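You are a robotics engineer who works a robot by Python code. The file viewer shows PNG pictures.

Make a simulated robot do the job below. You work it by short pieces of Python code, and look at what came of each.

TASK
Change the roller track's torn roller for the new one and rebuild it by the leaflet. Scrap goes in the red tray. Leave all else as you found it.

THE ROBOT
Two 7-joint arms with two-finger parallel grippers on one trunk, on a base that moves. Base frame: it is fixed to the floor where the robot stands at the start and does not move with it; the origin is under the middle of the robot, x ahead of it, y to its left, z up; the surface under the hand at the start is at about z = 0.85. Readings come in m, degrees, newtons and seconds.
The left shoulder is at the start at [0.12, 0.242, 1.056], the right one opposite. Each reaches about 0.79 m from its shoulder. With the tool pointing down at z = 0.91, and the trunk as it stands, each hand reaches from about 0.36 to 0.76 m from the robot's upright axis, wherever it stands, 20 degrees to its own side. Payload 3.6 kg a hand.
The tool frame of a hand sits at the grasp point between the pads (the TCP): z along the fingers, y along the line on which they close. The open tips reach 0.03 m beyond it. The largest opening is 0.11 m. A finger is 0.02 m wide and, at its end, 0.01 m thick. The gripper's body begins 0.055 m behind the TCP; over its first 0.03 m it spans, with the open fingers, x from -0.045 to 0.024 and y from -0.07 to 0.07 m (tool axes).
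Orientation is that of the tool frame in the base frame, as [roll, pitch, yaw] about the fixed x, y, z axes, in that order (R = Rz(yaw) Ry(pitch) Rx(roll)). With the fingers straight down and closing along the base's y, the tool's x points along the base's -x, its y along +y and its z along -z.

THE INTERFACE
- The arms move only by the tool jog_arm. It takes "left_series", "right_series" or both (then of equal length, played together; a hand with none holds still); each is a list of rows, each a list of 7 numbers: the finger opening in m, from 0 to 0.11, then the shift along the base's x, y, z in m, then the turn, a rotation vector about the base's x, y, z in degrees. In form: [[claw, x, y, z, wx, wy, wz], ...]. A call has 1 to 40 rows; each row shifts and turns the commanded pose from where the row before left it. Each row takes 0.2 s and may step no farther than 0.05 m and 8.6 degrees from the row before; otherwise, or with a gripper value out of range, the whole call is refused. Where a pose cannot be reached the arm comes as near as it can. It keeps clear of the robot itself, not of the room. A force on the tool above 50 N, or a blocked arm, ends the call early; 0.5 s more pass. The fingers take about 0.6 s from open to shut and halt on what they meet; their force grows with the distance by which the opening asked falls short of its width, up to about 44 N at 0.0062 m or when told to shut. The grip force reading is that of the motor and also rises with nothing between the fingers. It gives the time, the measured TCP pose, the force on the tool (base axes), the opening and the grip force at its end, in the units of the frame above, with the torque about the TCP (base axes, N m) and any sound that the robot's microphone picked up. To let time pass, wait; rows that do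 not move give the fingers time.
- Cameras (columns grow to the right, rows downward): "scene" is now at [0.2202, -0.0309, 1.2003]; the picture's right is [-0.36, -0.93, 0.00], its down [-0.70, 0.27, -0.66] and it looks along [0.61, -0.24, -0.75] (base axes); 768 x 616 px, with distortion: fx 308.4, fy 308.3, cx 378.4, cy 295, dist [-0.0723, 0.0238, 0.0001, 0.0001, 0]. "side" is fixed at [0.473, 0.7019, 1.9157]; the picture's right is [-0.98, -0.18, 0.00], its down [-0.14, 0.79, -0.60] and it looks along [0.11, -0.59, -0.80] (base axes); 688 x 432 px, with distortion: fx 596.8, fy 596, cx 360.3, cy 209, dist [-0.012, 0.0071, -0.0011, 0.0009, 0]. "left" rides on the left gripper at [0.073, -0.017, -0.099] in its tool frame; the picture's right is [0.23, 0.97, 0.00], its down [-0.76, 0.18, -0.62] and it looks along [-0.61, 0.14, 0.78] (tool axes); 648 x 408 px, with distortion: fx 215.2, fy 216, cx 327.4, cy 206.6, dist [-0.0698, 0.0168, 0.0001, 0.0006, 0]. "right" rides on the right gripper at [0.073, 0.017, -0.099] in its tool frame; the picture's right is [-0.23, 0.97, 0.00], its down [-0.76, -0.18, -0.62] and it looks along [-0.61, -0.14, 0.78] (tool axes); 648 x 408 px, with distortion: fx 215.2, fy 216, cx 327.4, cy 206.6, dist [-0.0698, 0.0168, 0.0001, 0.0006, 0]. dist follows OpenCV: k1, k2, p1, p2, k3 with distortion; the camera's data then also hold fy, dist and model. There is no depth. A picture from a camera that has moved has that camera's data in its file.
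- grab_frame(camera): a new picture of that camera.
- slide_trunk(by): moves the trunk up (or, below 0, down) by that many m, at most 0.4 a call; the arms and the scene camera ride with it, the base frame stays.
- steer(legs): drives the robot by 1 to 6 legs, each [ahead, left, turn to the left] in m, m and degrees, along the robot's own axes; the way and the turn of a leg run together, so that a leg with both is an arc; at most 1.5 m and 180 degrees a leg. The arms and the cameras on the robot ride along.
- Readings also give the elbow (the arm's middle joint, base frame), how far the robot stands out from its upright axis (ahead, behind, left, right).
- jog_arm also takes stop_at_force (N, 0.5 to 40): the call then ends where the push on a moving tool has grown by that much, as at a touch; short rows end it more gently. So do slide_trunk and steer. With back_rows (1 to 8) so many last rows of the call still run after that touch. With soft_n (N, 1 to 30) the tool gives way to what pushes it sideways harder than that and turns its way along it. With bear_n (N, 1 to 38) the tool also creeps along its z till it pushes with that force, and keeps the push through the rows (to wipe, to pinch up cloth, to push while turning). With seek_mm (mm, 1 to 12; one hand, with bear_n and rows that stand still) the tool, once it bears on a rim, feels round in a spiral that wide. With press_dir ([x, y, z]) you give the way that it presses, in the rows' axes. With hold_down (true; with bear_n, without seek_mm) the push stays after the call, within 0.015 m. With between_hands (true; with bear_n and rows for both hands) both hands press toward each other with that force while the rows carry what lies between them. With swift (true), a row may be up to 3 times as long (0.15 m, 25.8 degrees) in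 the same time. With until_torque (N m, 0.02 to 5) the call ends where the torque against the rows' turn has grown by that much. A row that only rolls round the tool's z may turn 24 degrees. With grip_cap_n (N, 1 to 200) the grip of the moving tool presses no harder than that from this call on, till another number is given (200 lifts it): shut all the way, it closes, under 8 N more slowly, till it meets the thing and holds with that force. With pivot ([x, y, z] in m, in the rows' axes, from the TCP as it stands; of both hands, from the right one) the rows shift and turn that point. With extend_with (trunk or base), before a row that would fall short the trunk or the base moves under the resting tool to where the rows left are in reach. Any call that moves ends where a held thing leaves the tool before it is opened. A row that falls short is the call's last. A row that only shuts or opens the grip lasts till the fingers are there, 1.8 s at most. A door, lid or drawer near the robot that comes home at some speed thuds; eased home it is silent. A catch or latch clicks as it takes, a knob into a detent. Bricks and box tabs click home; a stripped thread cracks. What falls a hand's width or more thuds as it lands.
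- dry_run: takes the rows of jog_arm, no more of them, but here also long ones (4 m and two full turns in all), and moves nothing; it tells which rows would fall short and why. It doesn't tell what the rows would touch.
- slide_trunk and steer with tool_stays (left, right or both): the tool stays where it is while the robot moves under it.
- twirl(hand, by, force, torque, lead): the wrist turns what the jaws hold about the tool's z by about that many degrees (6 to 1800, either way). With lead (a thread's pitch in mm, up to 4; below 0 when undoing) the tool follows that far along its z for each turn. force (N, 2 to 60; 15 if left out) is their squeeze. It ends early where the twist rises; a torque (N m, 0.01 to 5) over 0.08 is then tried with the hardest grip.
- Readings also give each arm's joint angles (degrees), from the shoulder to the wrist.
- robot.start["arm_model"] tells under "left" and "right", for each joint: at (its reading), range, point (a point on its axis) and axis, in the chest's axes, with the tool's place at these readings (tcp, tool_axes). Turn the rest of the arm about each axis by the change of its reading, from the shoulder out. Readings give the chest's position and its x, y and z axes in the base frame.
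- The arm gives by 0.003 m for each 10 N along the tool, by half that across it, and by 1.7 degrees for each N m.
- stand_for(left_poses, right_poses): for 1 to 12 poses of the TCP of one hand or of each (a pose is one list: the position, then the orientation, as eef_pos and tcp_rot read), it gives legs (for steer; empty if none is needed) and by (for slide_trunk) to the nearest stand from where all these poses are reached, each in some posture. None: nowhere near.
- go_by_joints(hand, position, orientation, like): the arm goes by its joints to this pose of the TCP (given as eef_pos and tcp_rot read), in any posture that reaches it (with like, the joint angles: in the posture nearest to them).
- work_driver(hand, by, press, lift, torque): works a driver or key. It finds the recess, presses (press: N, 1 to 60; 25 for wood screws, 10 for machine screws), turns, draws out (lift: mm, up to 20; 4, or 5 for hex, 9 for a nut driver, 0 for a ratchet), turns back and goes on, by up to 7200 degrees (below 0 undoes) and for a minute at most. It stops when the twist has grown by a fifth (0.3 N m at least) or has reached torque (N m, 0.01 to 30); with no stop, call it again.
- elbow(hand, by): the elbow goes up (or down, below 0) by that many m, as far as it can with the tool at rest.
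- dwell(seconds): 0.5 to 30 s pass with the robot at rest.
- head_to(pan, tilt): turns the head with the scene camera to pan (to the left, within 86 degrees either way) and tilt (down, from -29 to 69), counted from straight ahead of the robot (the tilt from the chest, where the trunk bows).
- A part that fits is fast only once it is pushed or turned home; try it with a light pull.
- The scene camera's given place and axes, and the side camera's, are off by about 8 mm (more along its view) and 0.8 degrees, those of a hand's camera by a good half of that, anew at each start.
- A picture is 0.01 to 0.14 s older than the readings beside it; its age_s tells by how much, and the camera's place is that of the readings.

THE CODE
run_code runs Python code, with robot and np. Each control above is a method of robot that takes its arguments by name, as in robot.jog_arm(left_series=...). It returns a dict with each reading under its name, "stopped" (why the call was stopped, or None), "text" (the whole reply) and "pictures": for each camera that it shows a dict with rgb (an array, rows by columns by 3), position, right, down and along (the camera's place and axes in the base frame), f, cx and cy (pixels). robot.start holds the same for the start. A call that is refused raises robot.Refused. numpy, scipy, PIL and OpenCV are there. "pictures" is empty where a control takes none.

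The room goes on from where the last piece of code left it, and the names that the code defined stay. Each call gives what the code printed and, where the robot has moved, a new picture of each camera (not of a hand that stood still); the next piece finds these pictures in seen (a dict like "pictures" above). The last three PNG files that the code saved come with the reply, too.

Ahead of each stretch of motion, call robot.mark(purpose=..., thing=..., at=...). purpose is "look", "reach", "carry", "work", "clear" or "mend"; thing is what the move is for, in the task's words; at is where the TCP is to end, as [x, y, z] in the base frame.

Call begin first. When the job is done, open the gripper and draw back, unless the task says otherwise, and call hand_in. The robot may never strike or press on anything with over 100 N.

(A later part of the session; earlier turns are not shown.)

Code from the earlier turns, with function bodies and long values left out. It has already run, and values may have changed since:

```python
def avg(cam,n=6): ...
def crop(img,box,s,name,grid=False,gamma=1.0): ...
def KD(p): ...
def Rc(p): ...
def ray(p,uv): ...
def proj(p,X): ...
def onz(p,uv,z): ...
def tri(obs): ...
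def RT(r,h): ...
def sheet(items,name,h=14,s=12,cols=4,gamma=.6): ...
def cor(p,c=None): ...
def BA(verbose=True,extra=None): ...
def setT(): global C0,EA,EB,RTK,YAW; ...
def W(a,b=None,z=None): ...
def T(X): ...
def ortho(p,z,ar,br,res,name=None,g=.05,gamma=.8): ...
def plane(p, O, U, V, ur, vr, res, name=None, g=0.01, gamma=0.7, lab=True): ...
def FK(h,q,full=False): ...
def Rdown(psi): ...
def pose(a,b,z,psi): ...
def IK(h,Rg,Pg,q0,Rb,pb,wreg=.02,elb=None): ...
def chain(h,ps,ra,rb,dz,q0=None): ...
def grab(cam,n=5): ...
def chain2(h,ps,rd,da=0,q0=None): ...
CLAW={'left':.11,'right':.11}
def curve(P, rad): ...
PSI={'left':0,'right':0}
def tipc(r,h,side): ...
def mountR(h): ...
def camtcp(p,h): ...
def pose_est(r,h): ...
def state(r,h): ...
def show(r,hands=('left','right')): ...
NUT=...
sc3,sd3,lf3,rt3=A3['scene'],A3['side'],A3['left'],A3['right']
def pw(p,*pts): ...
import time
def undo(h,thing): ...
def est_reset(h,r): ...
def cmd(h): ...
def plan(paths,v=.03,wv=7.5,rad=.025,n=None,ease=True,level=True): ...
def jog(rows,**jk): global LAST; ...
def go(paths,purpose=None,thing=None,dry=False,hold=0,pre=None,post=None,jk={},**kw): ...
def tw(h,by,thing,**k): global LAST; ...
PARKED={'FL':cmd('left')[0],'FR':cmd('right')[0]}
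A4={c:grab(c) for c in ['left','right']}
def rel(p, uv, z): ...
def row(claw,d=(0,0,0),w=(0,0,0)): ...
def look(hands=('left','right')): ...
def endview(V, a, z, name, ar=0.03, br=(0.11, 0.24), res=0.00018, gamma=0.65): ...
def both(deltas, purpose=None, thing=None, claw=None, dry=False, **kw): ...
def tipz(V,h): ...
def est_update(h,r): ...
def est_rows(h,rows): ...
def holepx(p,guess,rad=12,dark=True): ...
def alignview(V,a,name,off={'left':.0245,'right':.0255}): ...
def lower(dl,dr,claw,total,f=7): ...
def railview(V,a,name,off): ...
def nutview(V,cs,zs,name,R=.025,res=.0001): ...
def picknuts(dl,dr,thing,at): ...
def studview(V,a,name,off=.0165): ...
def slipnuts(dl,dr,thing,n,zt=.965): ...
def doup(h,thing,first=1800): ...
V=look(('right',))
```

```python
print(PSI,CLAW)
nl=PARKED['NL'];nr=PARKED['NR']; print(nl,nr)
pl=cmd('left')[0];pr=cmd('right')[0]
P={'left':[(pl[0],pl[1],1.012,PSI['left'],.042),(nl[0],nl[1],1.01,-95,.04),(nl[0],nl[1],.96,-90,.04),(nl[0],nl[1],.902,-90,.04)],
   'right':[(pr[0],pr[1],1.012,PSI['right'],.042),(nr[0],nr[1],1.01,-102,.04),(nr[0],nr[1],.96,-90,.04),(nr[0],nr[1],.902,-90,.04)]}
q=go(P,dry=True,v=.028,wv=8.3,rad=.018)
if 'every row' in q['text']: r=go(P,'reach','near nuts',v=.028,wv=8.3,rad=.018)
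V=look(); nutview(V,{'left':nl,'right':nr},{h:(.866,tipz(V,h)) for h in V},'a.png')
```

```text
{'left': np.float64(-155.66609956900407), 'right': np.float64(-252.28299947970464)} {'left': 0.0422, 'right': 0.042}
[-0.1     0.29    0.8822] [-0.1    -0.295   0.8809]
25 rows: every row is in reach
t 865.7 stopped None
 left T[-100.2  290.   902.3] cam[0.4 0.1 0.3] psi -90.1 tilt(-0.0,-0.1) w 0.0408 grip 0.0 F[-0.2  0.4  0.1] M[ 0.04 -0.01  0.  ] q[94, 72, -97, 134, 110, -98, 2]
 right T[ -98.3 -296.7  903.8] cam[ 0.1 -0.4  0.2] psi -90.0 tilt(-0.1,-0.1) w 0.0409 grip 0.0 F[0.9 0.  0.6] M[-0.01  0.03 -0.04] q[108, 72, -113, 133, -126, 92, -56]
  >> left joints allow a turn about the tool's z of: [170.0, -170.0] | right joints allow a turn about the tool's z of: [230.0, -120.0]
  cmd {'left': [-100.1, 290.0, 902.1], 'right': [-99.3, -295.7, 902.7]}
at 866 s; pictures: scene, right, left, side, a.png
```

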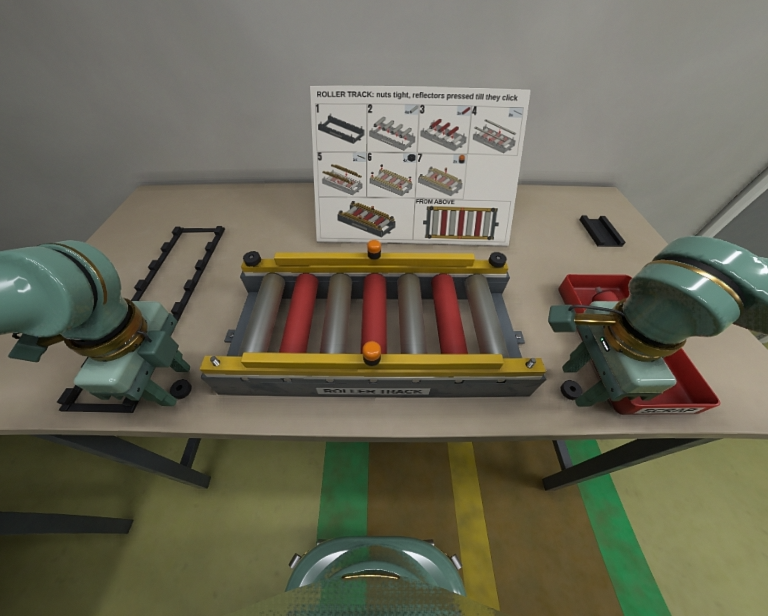

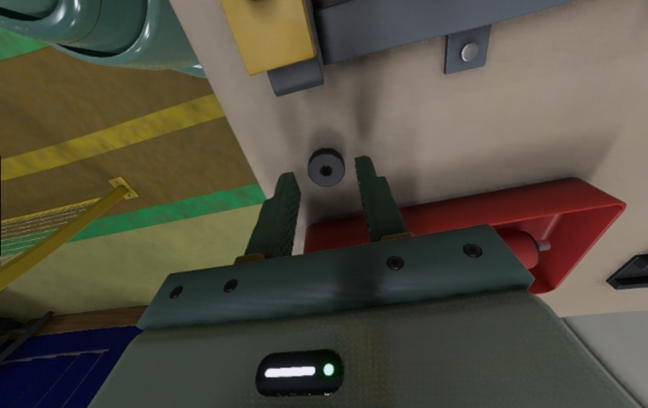

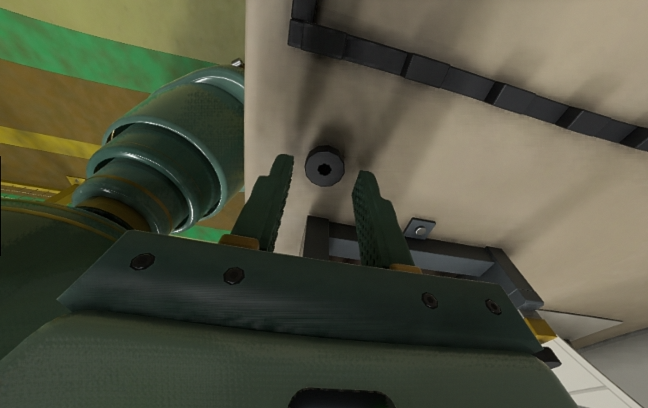

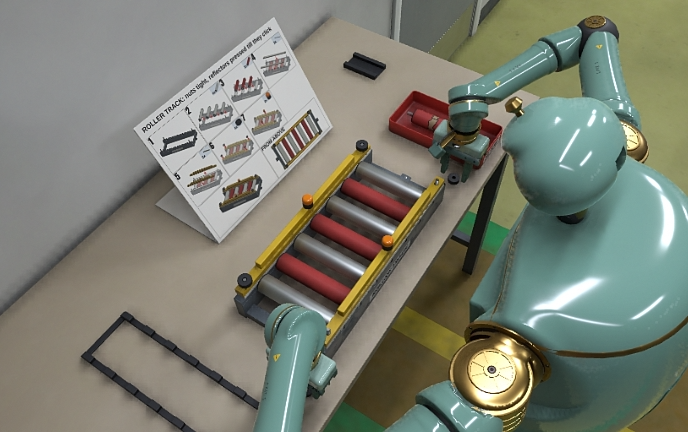

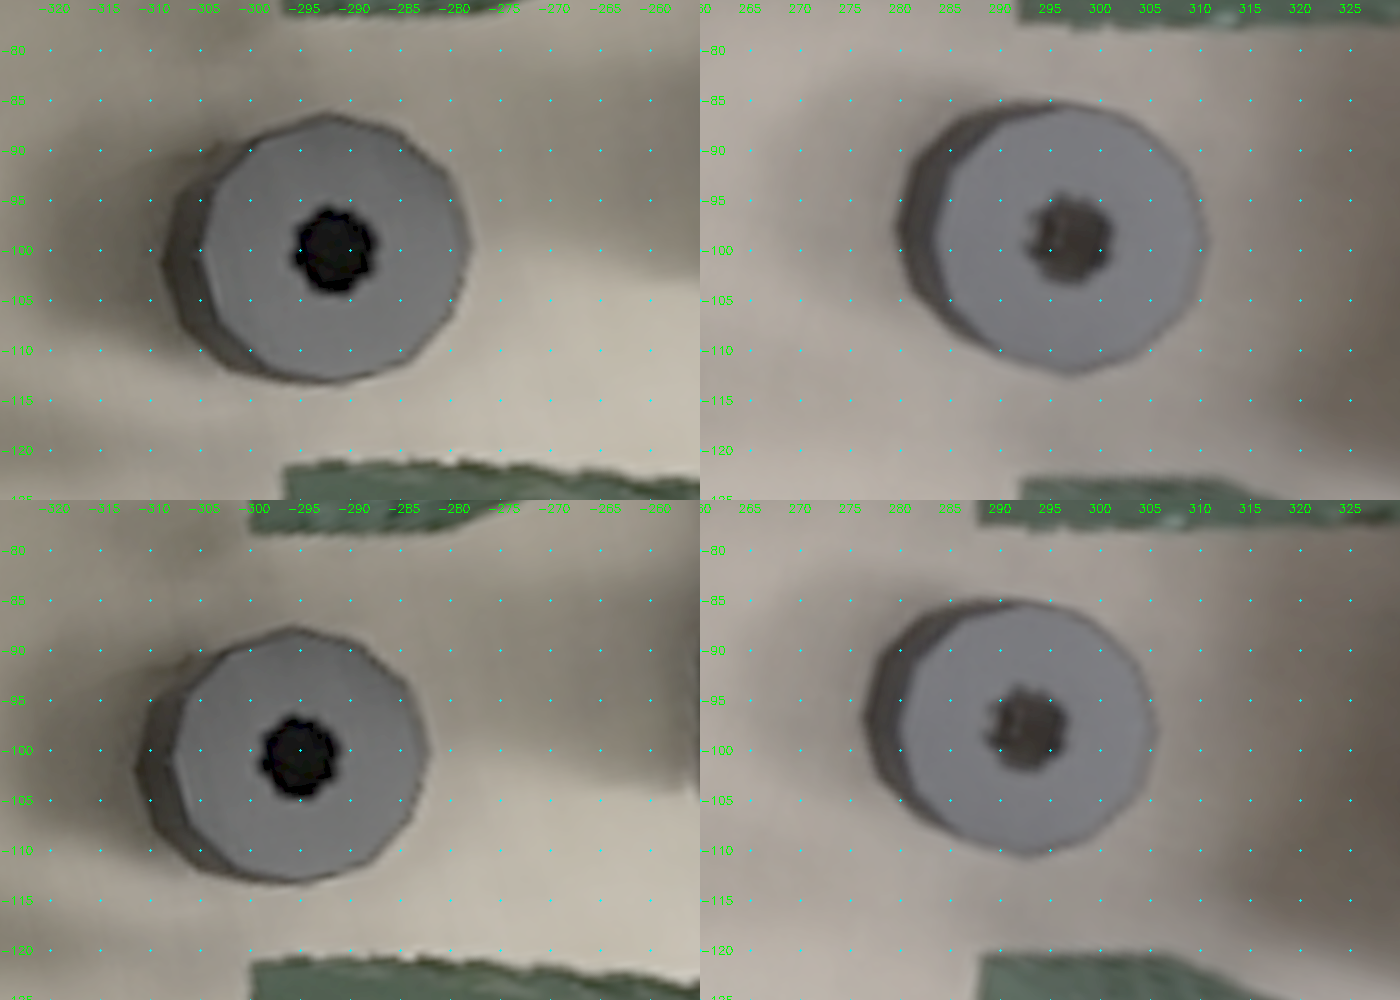

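```python
r=picknuts((-.0004,.001),(.0002,.0004),'near nuts',nl)
ok=all(.025<r[h+'_width']<.029 and r[h+'_finger_force']>12 for h in ('left','right')); print(ok)
if ok:
    P={}
    for h,n in (('left','NL'),('right','NR')):
        p,psi,R=cmd(h)
        P[h]=[(p[0],p[1],1.005,-90),(*NUT[n],1.008,-90),(*NUT[n],.9855,-90)]
    r=go(P,'carry','near nuts',v=.025,rad=.02,hold=3)
    V=look(); studview(V,-.094,'a.png'); studview(A4,-.094,'b.png',off=.016)
```

```text
t 867.5 stopped None
 left T[-100.7  290.8  883. ] cam[ 1.1 -0.6  0.6] psi -90.2 tilt(-0.1,0.0) w 0.0269 grip 34.6 F[-0.2  0.2  1.5] M[ 0.03 -0.01 -0.01] q[91, 72, -98, 132, 105, -96, 1]
 right T[-100.8 -295.   882.6] cam[ 0.3  0.2 -0.2] psi -90.0 tilt(0.1,-0.1) w 0.0270 grip 34.4 F[ 0.2  0.6 -0.1] M[ 0.   -0.01  0.03] q[105, 71, -114, 132, -128, 89, -53]
  >> left joints allow a turn about the tool's z of: [170.0, -170.0] | right joints allow a turn about the tool's z of: [230.0, -120.0]
  cmd {'left': [-100.6, 290.9, 882.7], 'right': [-99.7, -295.2, 882.5]}
True
t 870.7 stopped None
 left T[-92.7 205.6 986.5] cam[-0.1 -0.6 -0.2] psi -89.7 tilt(0.1,-0.2) w 0.0269 grip 34.2 F[-0.3  0.4 -0.3] M[-0.    0.01  0.02] q[109, 55, -96, 134, 129, -106, 22]
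 right T[ -93.  -204.3  987.6] cam[ 0.5 -0.1 -0.1] psi -89.9 tilt(-0.0,-0.1) w 0.0270 grip 34.8 F[ 0.4 -0.3  0. ] M[-0.01 -0.01 -0.01] q[116, 55, -103, 134, -115, 101, -43]
  >> left joints allow a turn about the tool's z of: [230.0, -170.0] | right joints allow a turn about the tool's z of: [250.0, -130.0]
  cmd {'left': [-93.6, 205.4, 985.9], 'right': [-93.3, -205.0, 986.3]}
at 871 s; pictures: scene, right, left, side, a.png, b.png
```

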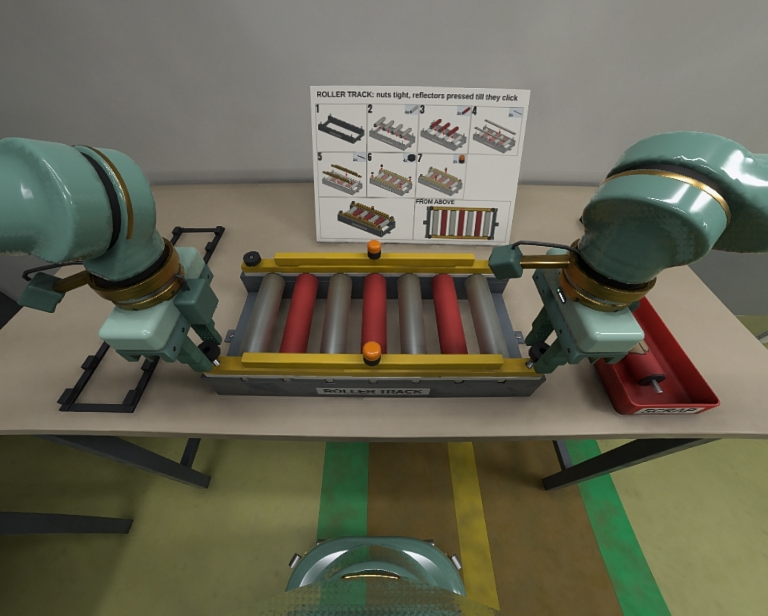

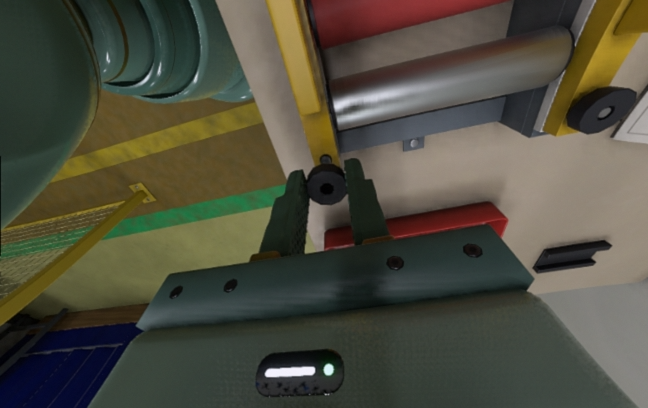

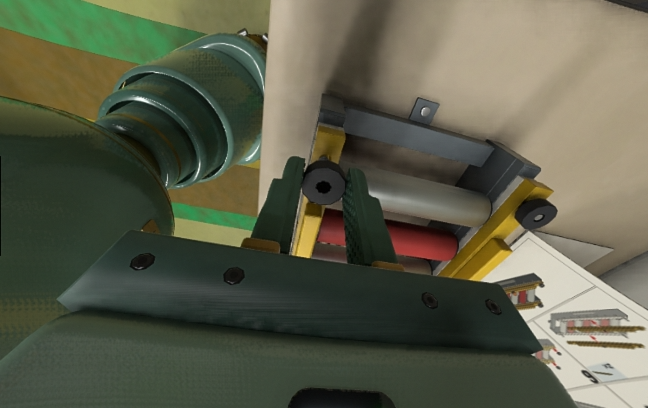

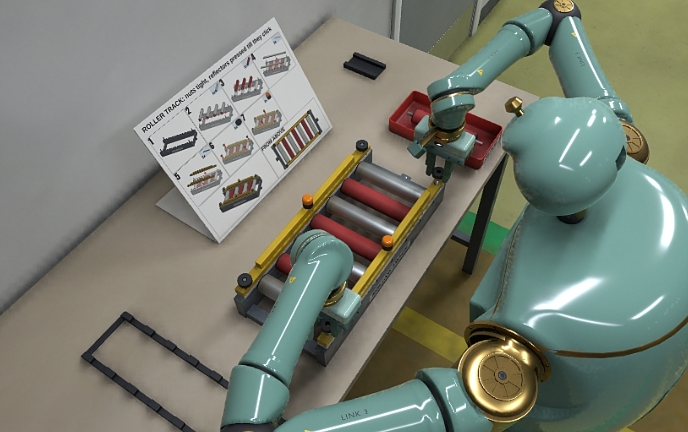

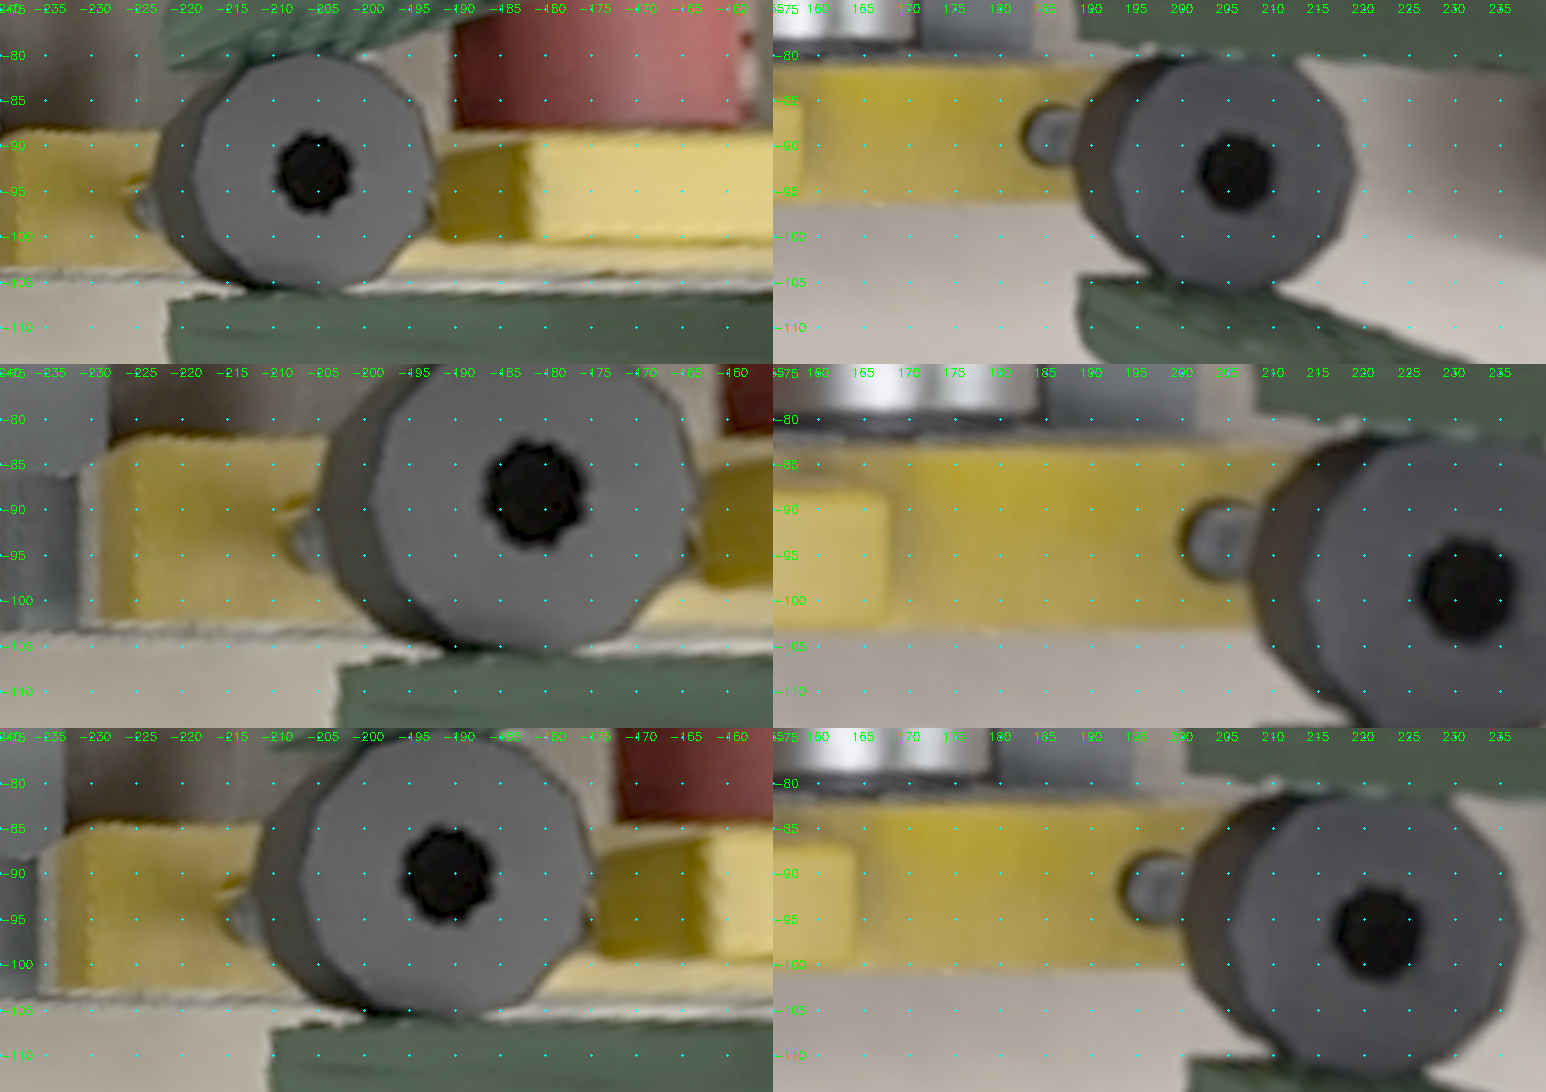

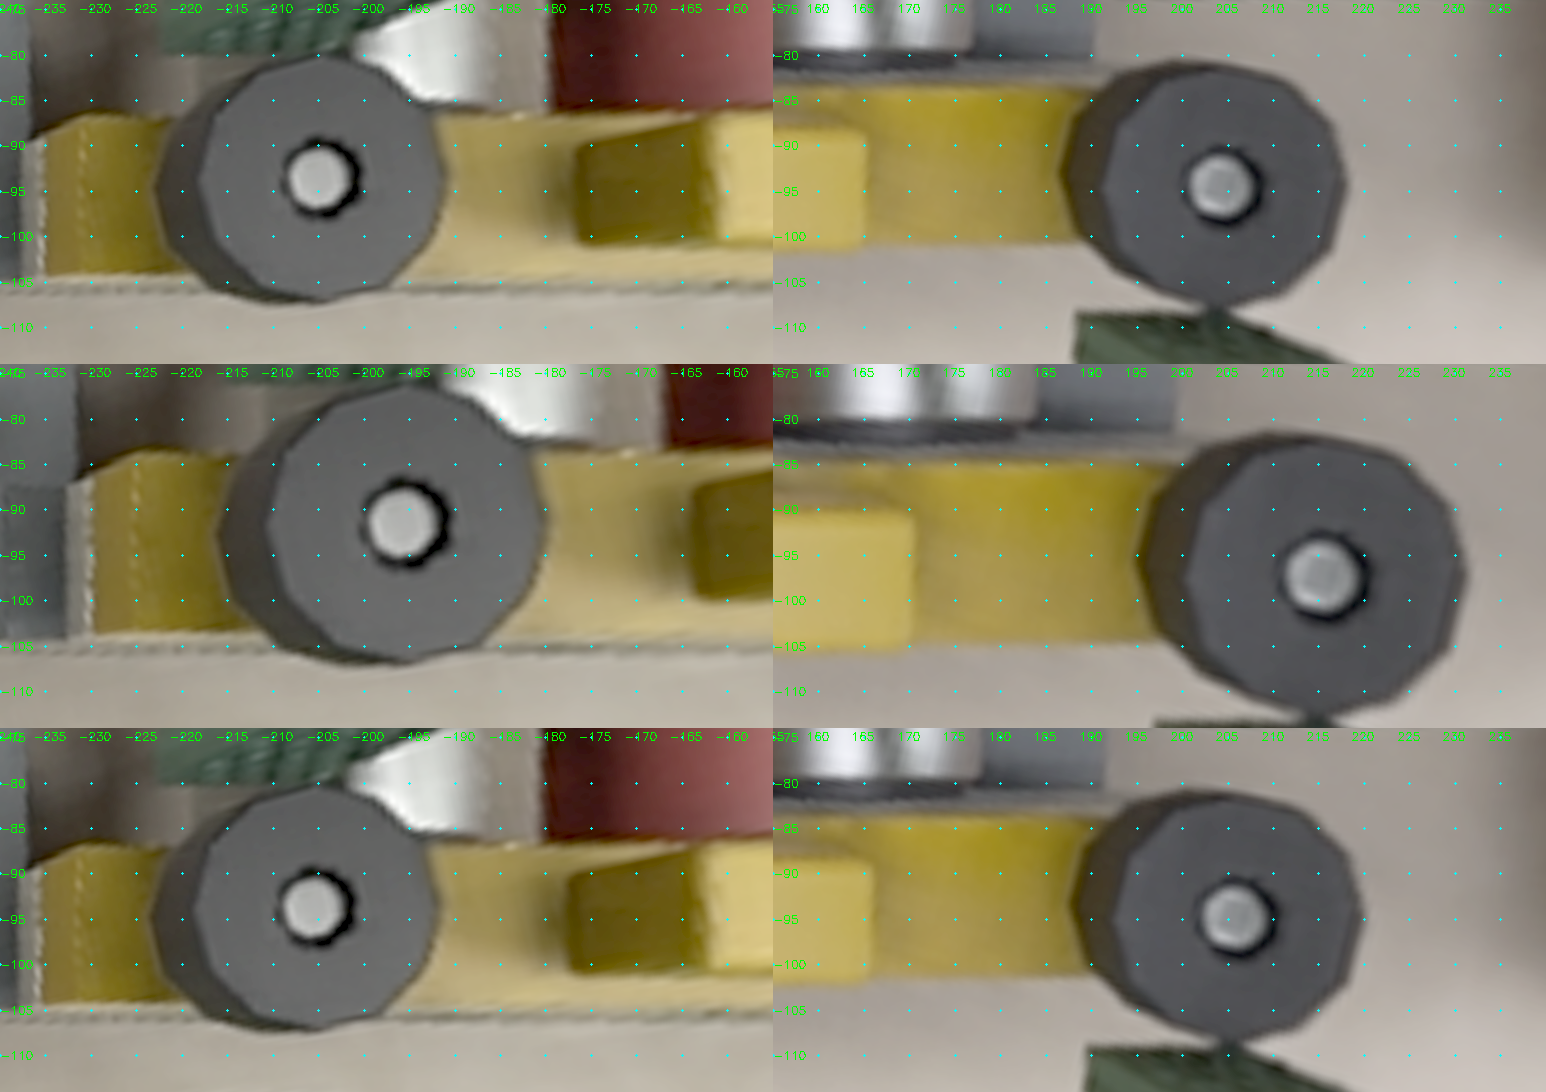

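```python
print(CLAW, PSI)
for h in ('left','right'): print(h, cmd(h))
```

```text
{'left': 0.022, 'right': 0.022} {'left': np.float64(-90.0), 'right': np.float64(-90.0)}
left (array([-0.0936,  0.2054,  0.9859]), np.float64(-89.88157636478265), array([[ 0.3769,  0.9262,  0.0002],
       [ 0.9262, -0.3769, -0.0011],
       [-0.001 ,  0.0006, -1.    ]]))
right (array([-0.0933, -0.205 ,  0.9863]), np.float64(-89.96247754708696), array([[ 0.3782,  0.9257, -0.0003],
       [ 0.9257, -0.3782, -0.0004],
       [-0.0005, -0.0001, -1.    ]]))
at 871 s; pictures: none, as the robot has not moved
```

```python
r=slipnuts((-.0004,.0004),(-.0003,.0018),'near nuts','NL')
print(r['stopped'])
V=look(); studview(V,-.0939,'a.png')
```

```text
t 872.5 stopped stopped in row 7 (left hand): the force on the tool changed by as much as was asked; the commanded pose now lies on the row's line, as far along as the tool got
 left T[-94.4 206.1 979.3] cam[ 0.3 -0.4  1. ] psi -89.7 tilt(0.1,-0.1) w 0.0269 grip 34.4 F[-0.7  0.4 -0.3] M[-0.03  0.01  0.  ] q[108, 55, -96, 134, 127, -106, 22]
 right T[ -93.9 -202.1  978.5] cam[0.9 0.4 0.3] psi -90.0 tilt(-0.0,-0.2) w 0.0270 grip 34.3 F[-0.8 -0.4  0.5] M[0.02 0.05 0.03] q[115, 54, -104, 134, -116, 100, -42]
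  >> left joints allow a turn about the tool's z of: [230.0, -170.0] | right joints allow a turn about the tool's z of: [250.0, -130.0] | stopped in row 7 (left hand): the force on the tool changed by as much as was asked; the commanded pose now lies on the row's line, as far along as the tool got
  cmd {'left': [-94.0, 205.8, 979.3], 'right': [-93.6, -203.2, 978.5]}
stopped in row 7 (left hand): the force on the tool changed by as much as was asked; the commanded pose now lies on the row's line, as far along as the tool got
at 872 s; pictures: scene, right, left, side, a.png
```

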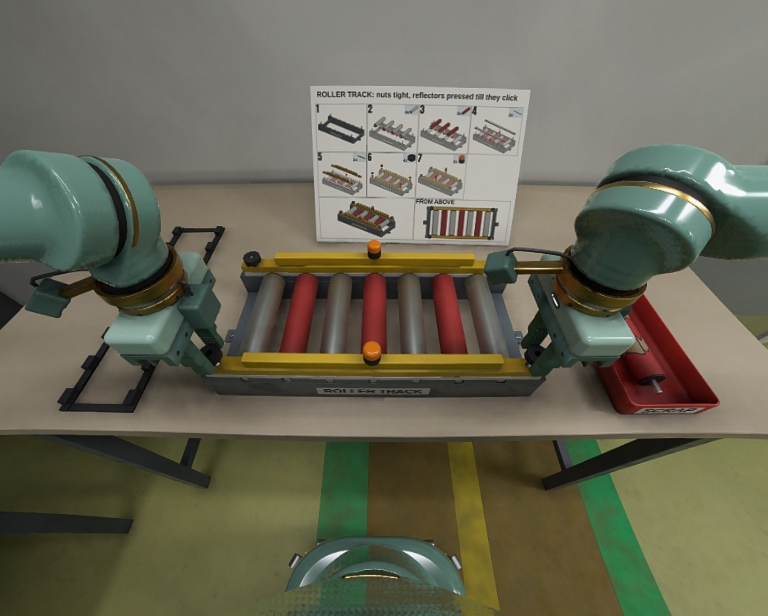

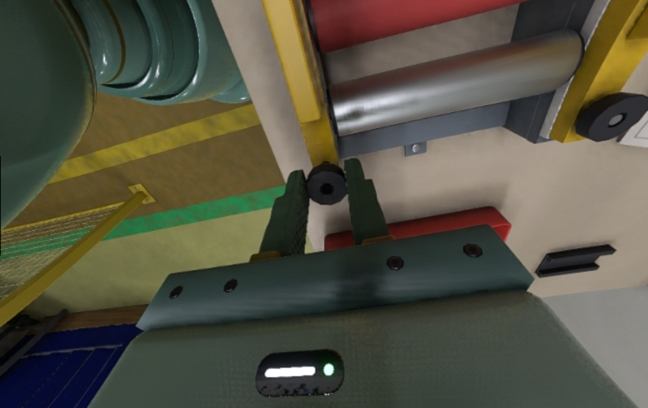

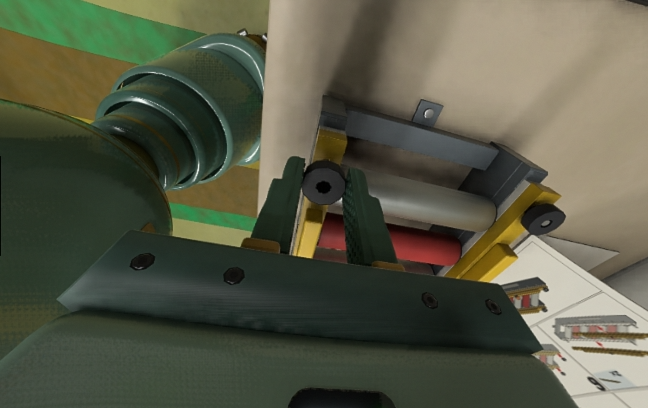

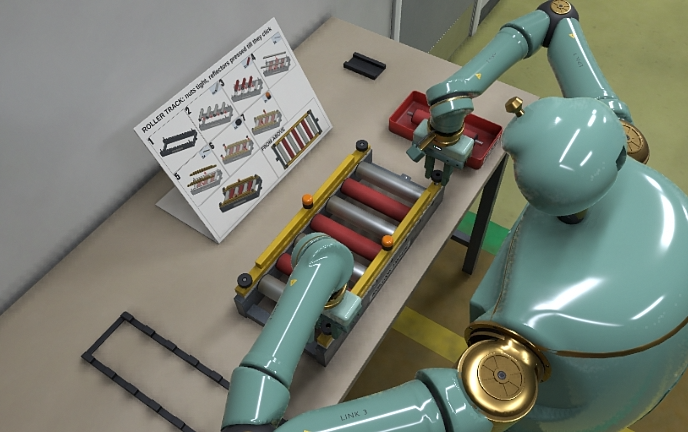

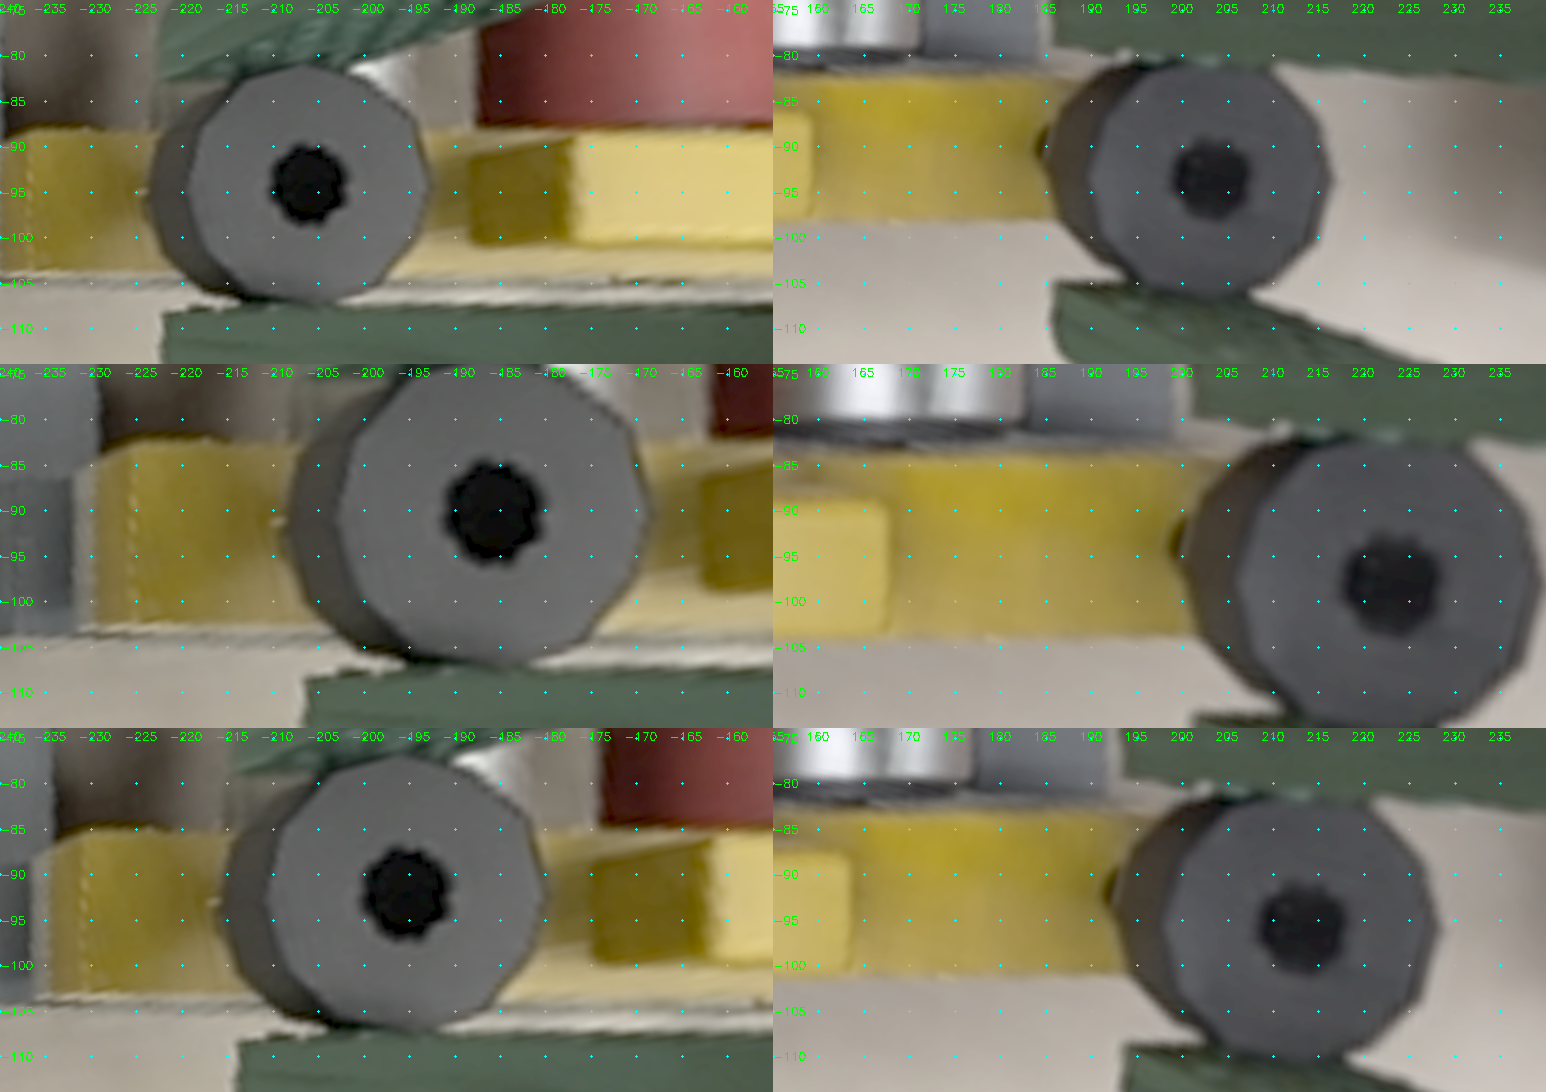

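```python
robot.mark(purpose='work',thing='near left nut',at=[float(x) for x in W(*NUT['NL'],.9715)])
r=jog({'left':[row(.022)]*3},bear_n=8,seek_mm=3)
print(r['text'][-600:])
robot.mark(purpose='carry',thing='near right nut',at=[float(x) for x in W(*NUT['NR'],.9715)])
r=jog({'right':[row(.022,(0,0,-.0016))]*7},stop_at_force=6)
V=look(); studview(V,-.0939,'a.png')
```

```text
t 878.0 stopped stopped in row 3 (left hand): it sank and bears again, or is held from two sides; the commanded pose is now the measured one
 left T[-93.9 206.6 971.8] cam[ 0.1 -0.3  0.1] psi -89.7 tilt(0.1,0.3) w 0.0269 grip 34.2 F[-1.4  4.4  1.4] M[ 0.07 -0.05  0.01] q[107, 55, -96, 134, 125, -106, 22]
  >> left joints allow a turn about the tool's z of: [230.0, -170.0] | the left tool went since the first touch: [0.0, -0.0002, -0.0001] | stopped in row 3 (left hand): it sank and bears again, or is held from two sides; the commanded pose is now the measured one
  cmd {'left': [-93.9, 206.6, 971.8]}
99.9, -42.2]
right_elbow: [0.2725, -0.3495, 1.2026]
left joints allow a turn about the tool's z of: [230.0, -170.0]
the left tool went since the first touch: [0.0, -0.0002, -0.0001]
trunk travel left (down, up): [-0.273, 0.49]
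robot x, y, heading: [0.1898, 0.1946, -22.4]
stands out: [0.428, 0.307, 0.546, 0.544]
chest position: [0.2472, 0.1751, 1.1602]
chest axes: [[0.9115, -0.3731, -0.1731], [0.3787, 0.9255, -0.0006], [0.1604, -0.065, 0.9849]]
head pan, tilt: [0.0, 49.9]
stopped in row 3 (left hand): it sank and bears again, or is held from two sides; the commanded pose is now the measured one
t 880.1 stopped stopped in row 7 (right hand): the force on the tool changed by as much as was asked; the commanded pose now lies on the row's line, as far along as the tool got
 right T[ -94.4 -203.5  970.8] cam[-0.1  0.8 -0.1] psi -89.9 tilt(-0.0,-0.1) w 0.0270 grip 35.3 F[-1.5 -0.7  0.6] M[-0.01  0.09  0.01] q[114, 54, -104, 134, -117, 99, -42]
  >> right joints allow a turn about the tool's z of: [250.0, -130.0] | stopped in row 7 (right hand): the force on the tool changed by as much as was asked; the commanded pose now lies on the row's line, as far along as the tool got
  cmd {'right': [-93.6, -203.2, 970.8]}
at 880 s; pictures: scene, right, left, side, a.png
```

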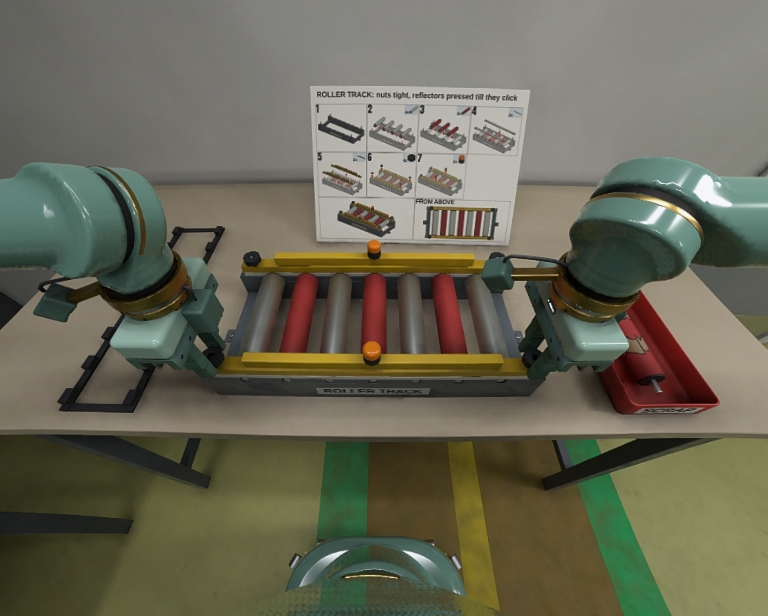

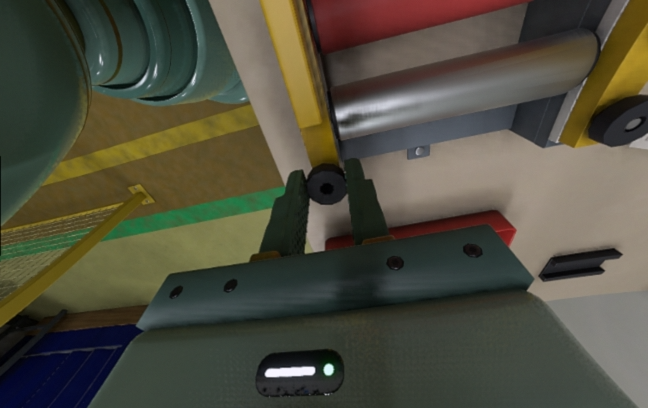

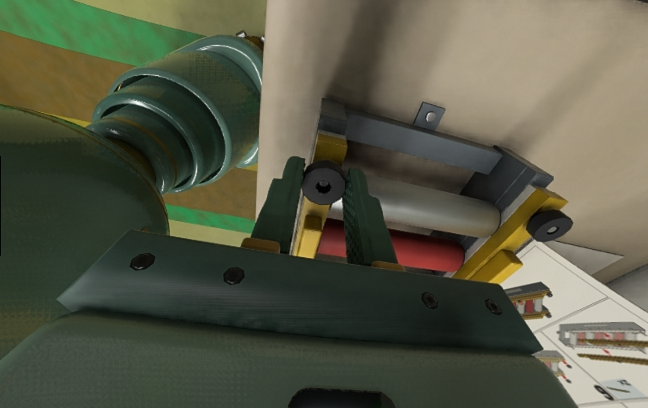

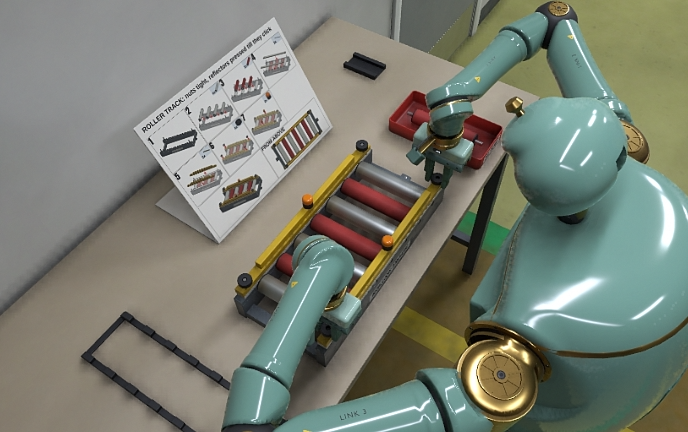

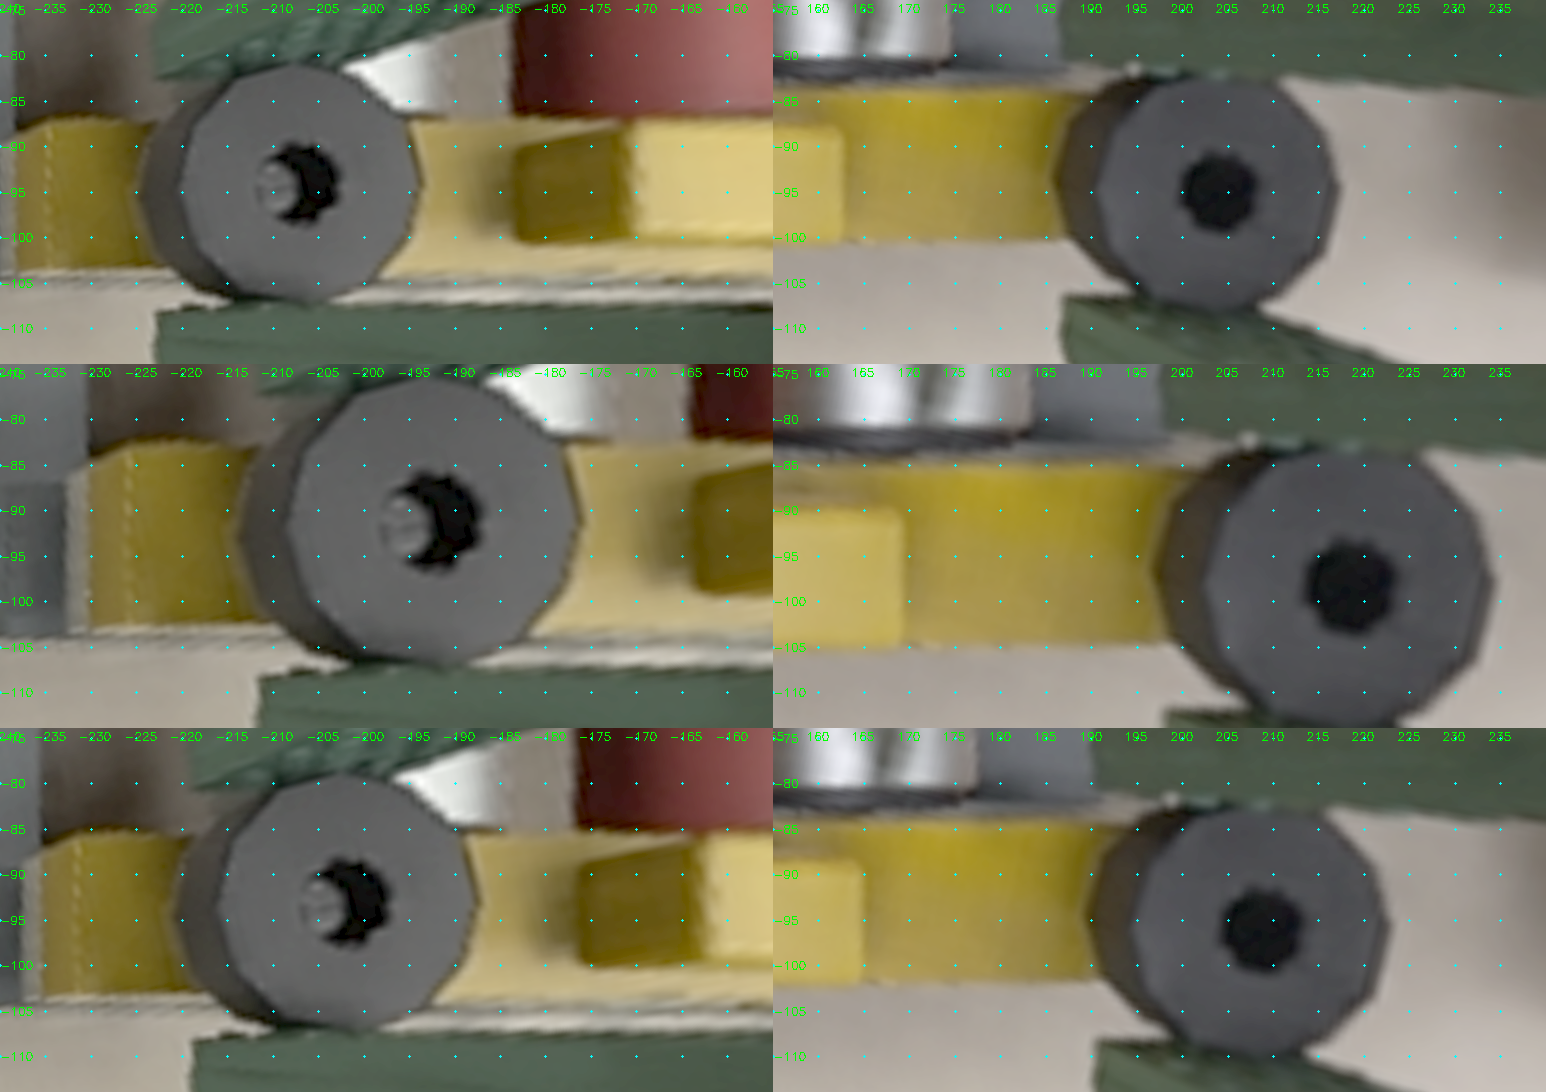

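```python
r=doup('left','near left nut'); print(r['stopped'])
print([l for l in r['text'].split('\n') if 'roll' in l or 'turn' in l or 'sound' in l])
```

```text
t 938.5 stopped None
 left T[-94.3 204.9 967.4] cam[0.1 0.4 0.9] psi 59.7 tilt(0.2,-0.1) w 0.0426 grip 0.1 F[-0.4 -0.3 -0.1] M[ 0.   -0.03 -0.02] q[76, 52, -63, 134, 134, -134, -173]
  >> fingers rolled: 1110.0 | strokes: 7
t 990.0 stopped the twist at the wrist rose to the torque asked for
 left T[-94.3 205.  967.2] cam[0.2 0.2 0.8] psi 156.0 tilt(0.7,-0.5) w 0.0420 grip 0.1 F[-0.4 -0.5  0. ] M[0.01 0.01 0.  ] q[92, 55, -80, 135, 127, -116, -86]
  >> fingers rolled: 406.0 | strokes: 6 | stopped: the twist at the wrist rose to the torque asked for
the twist at the wrist rose to the torque asked for
['fingers rolled: 406.0']
at 990 s; pictures: scene, left, side
```

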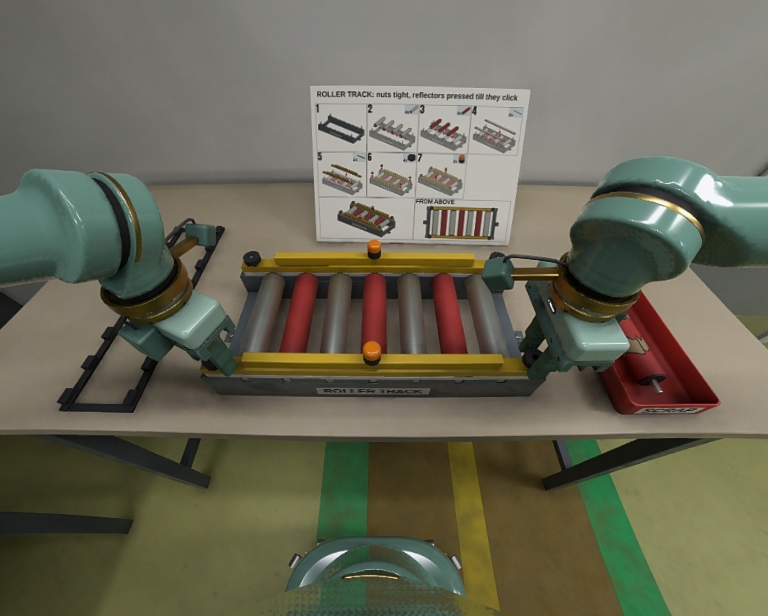

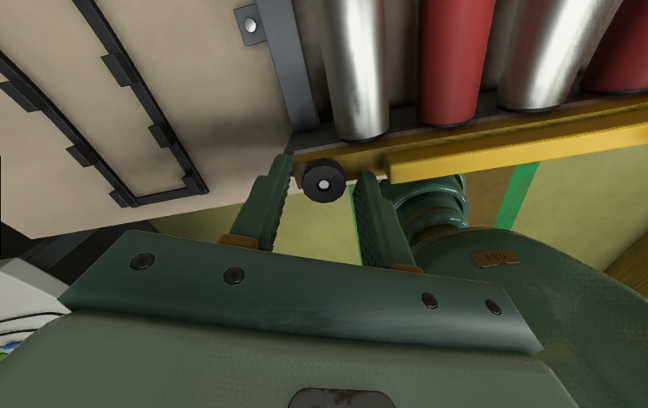

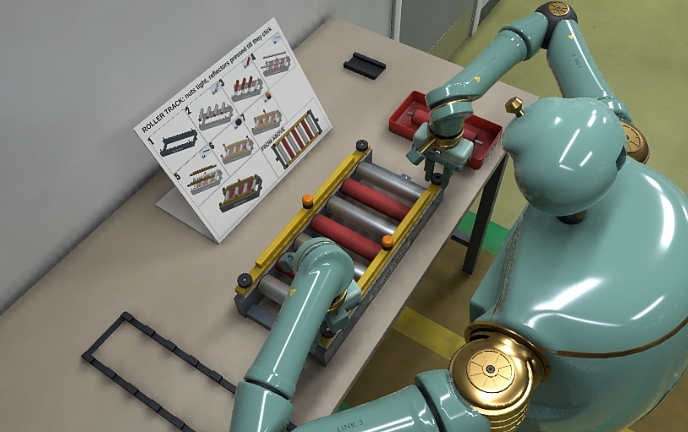

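```python
VL=look(('left',))
r=doup('right','near right nut'); print(r['stopped'])
V=look(); sheet([(V['left'],(324,183)),(V['right'],(324,183))],'a.png',h=45,s=7,cols=2,gamma=.5)
```

```text
t 1048.7 stopped None
 right T[ -94.1 -205.8  968.9] cam[-0.2 -0.9  0.2] psi 38.8 tilt(-0.5,-1.1) w 0.0423 grip 0.0 F[-0.2 -0.4  0.2] M[ 0.04  0.03 -0.01] q[74, 50, -61, 134, -149, 139, 166]
  >> fingers rolled: 1130.0 | strokes: 7
t 1088.7 stopped the twist at the wrist rose to the torque asked for
 right T[ -94.5 -203.6  968. ] cam[ 0.9  0.2 -0.5] psi 71.9 tilt(-0.4,-1.0) w 0.0430 grip 0.0 F[-0.6 -0.2 -0.2] M[ 0.01 -0.01 -0.01] q[79, 52, -66, 134, -143, 133, 138]
  >> fingers rolled: 329.0 | strokes: 5 | stopped: the twist at the wrist rose to the torque asked for
the twist at the wrist rose to the torque asked for
at 1089 s; pictures: scene, right, side, a.png
```

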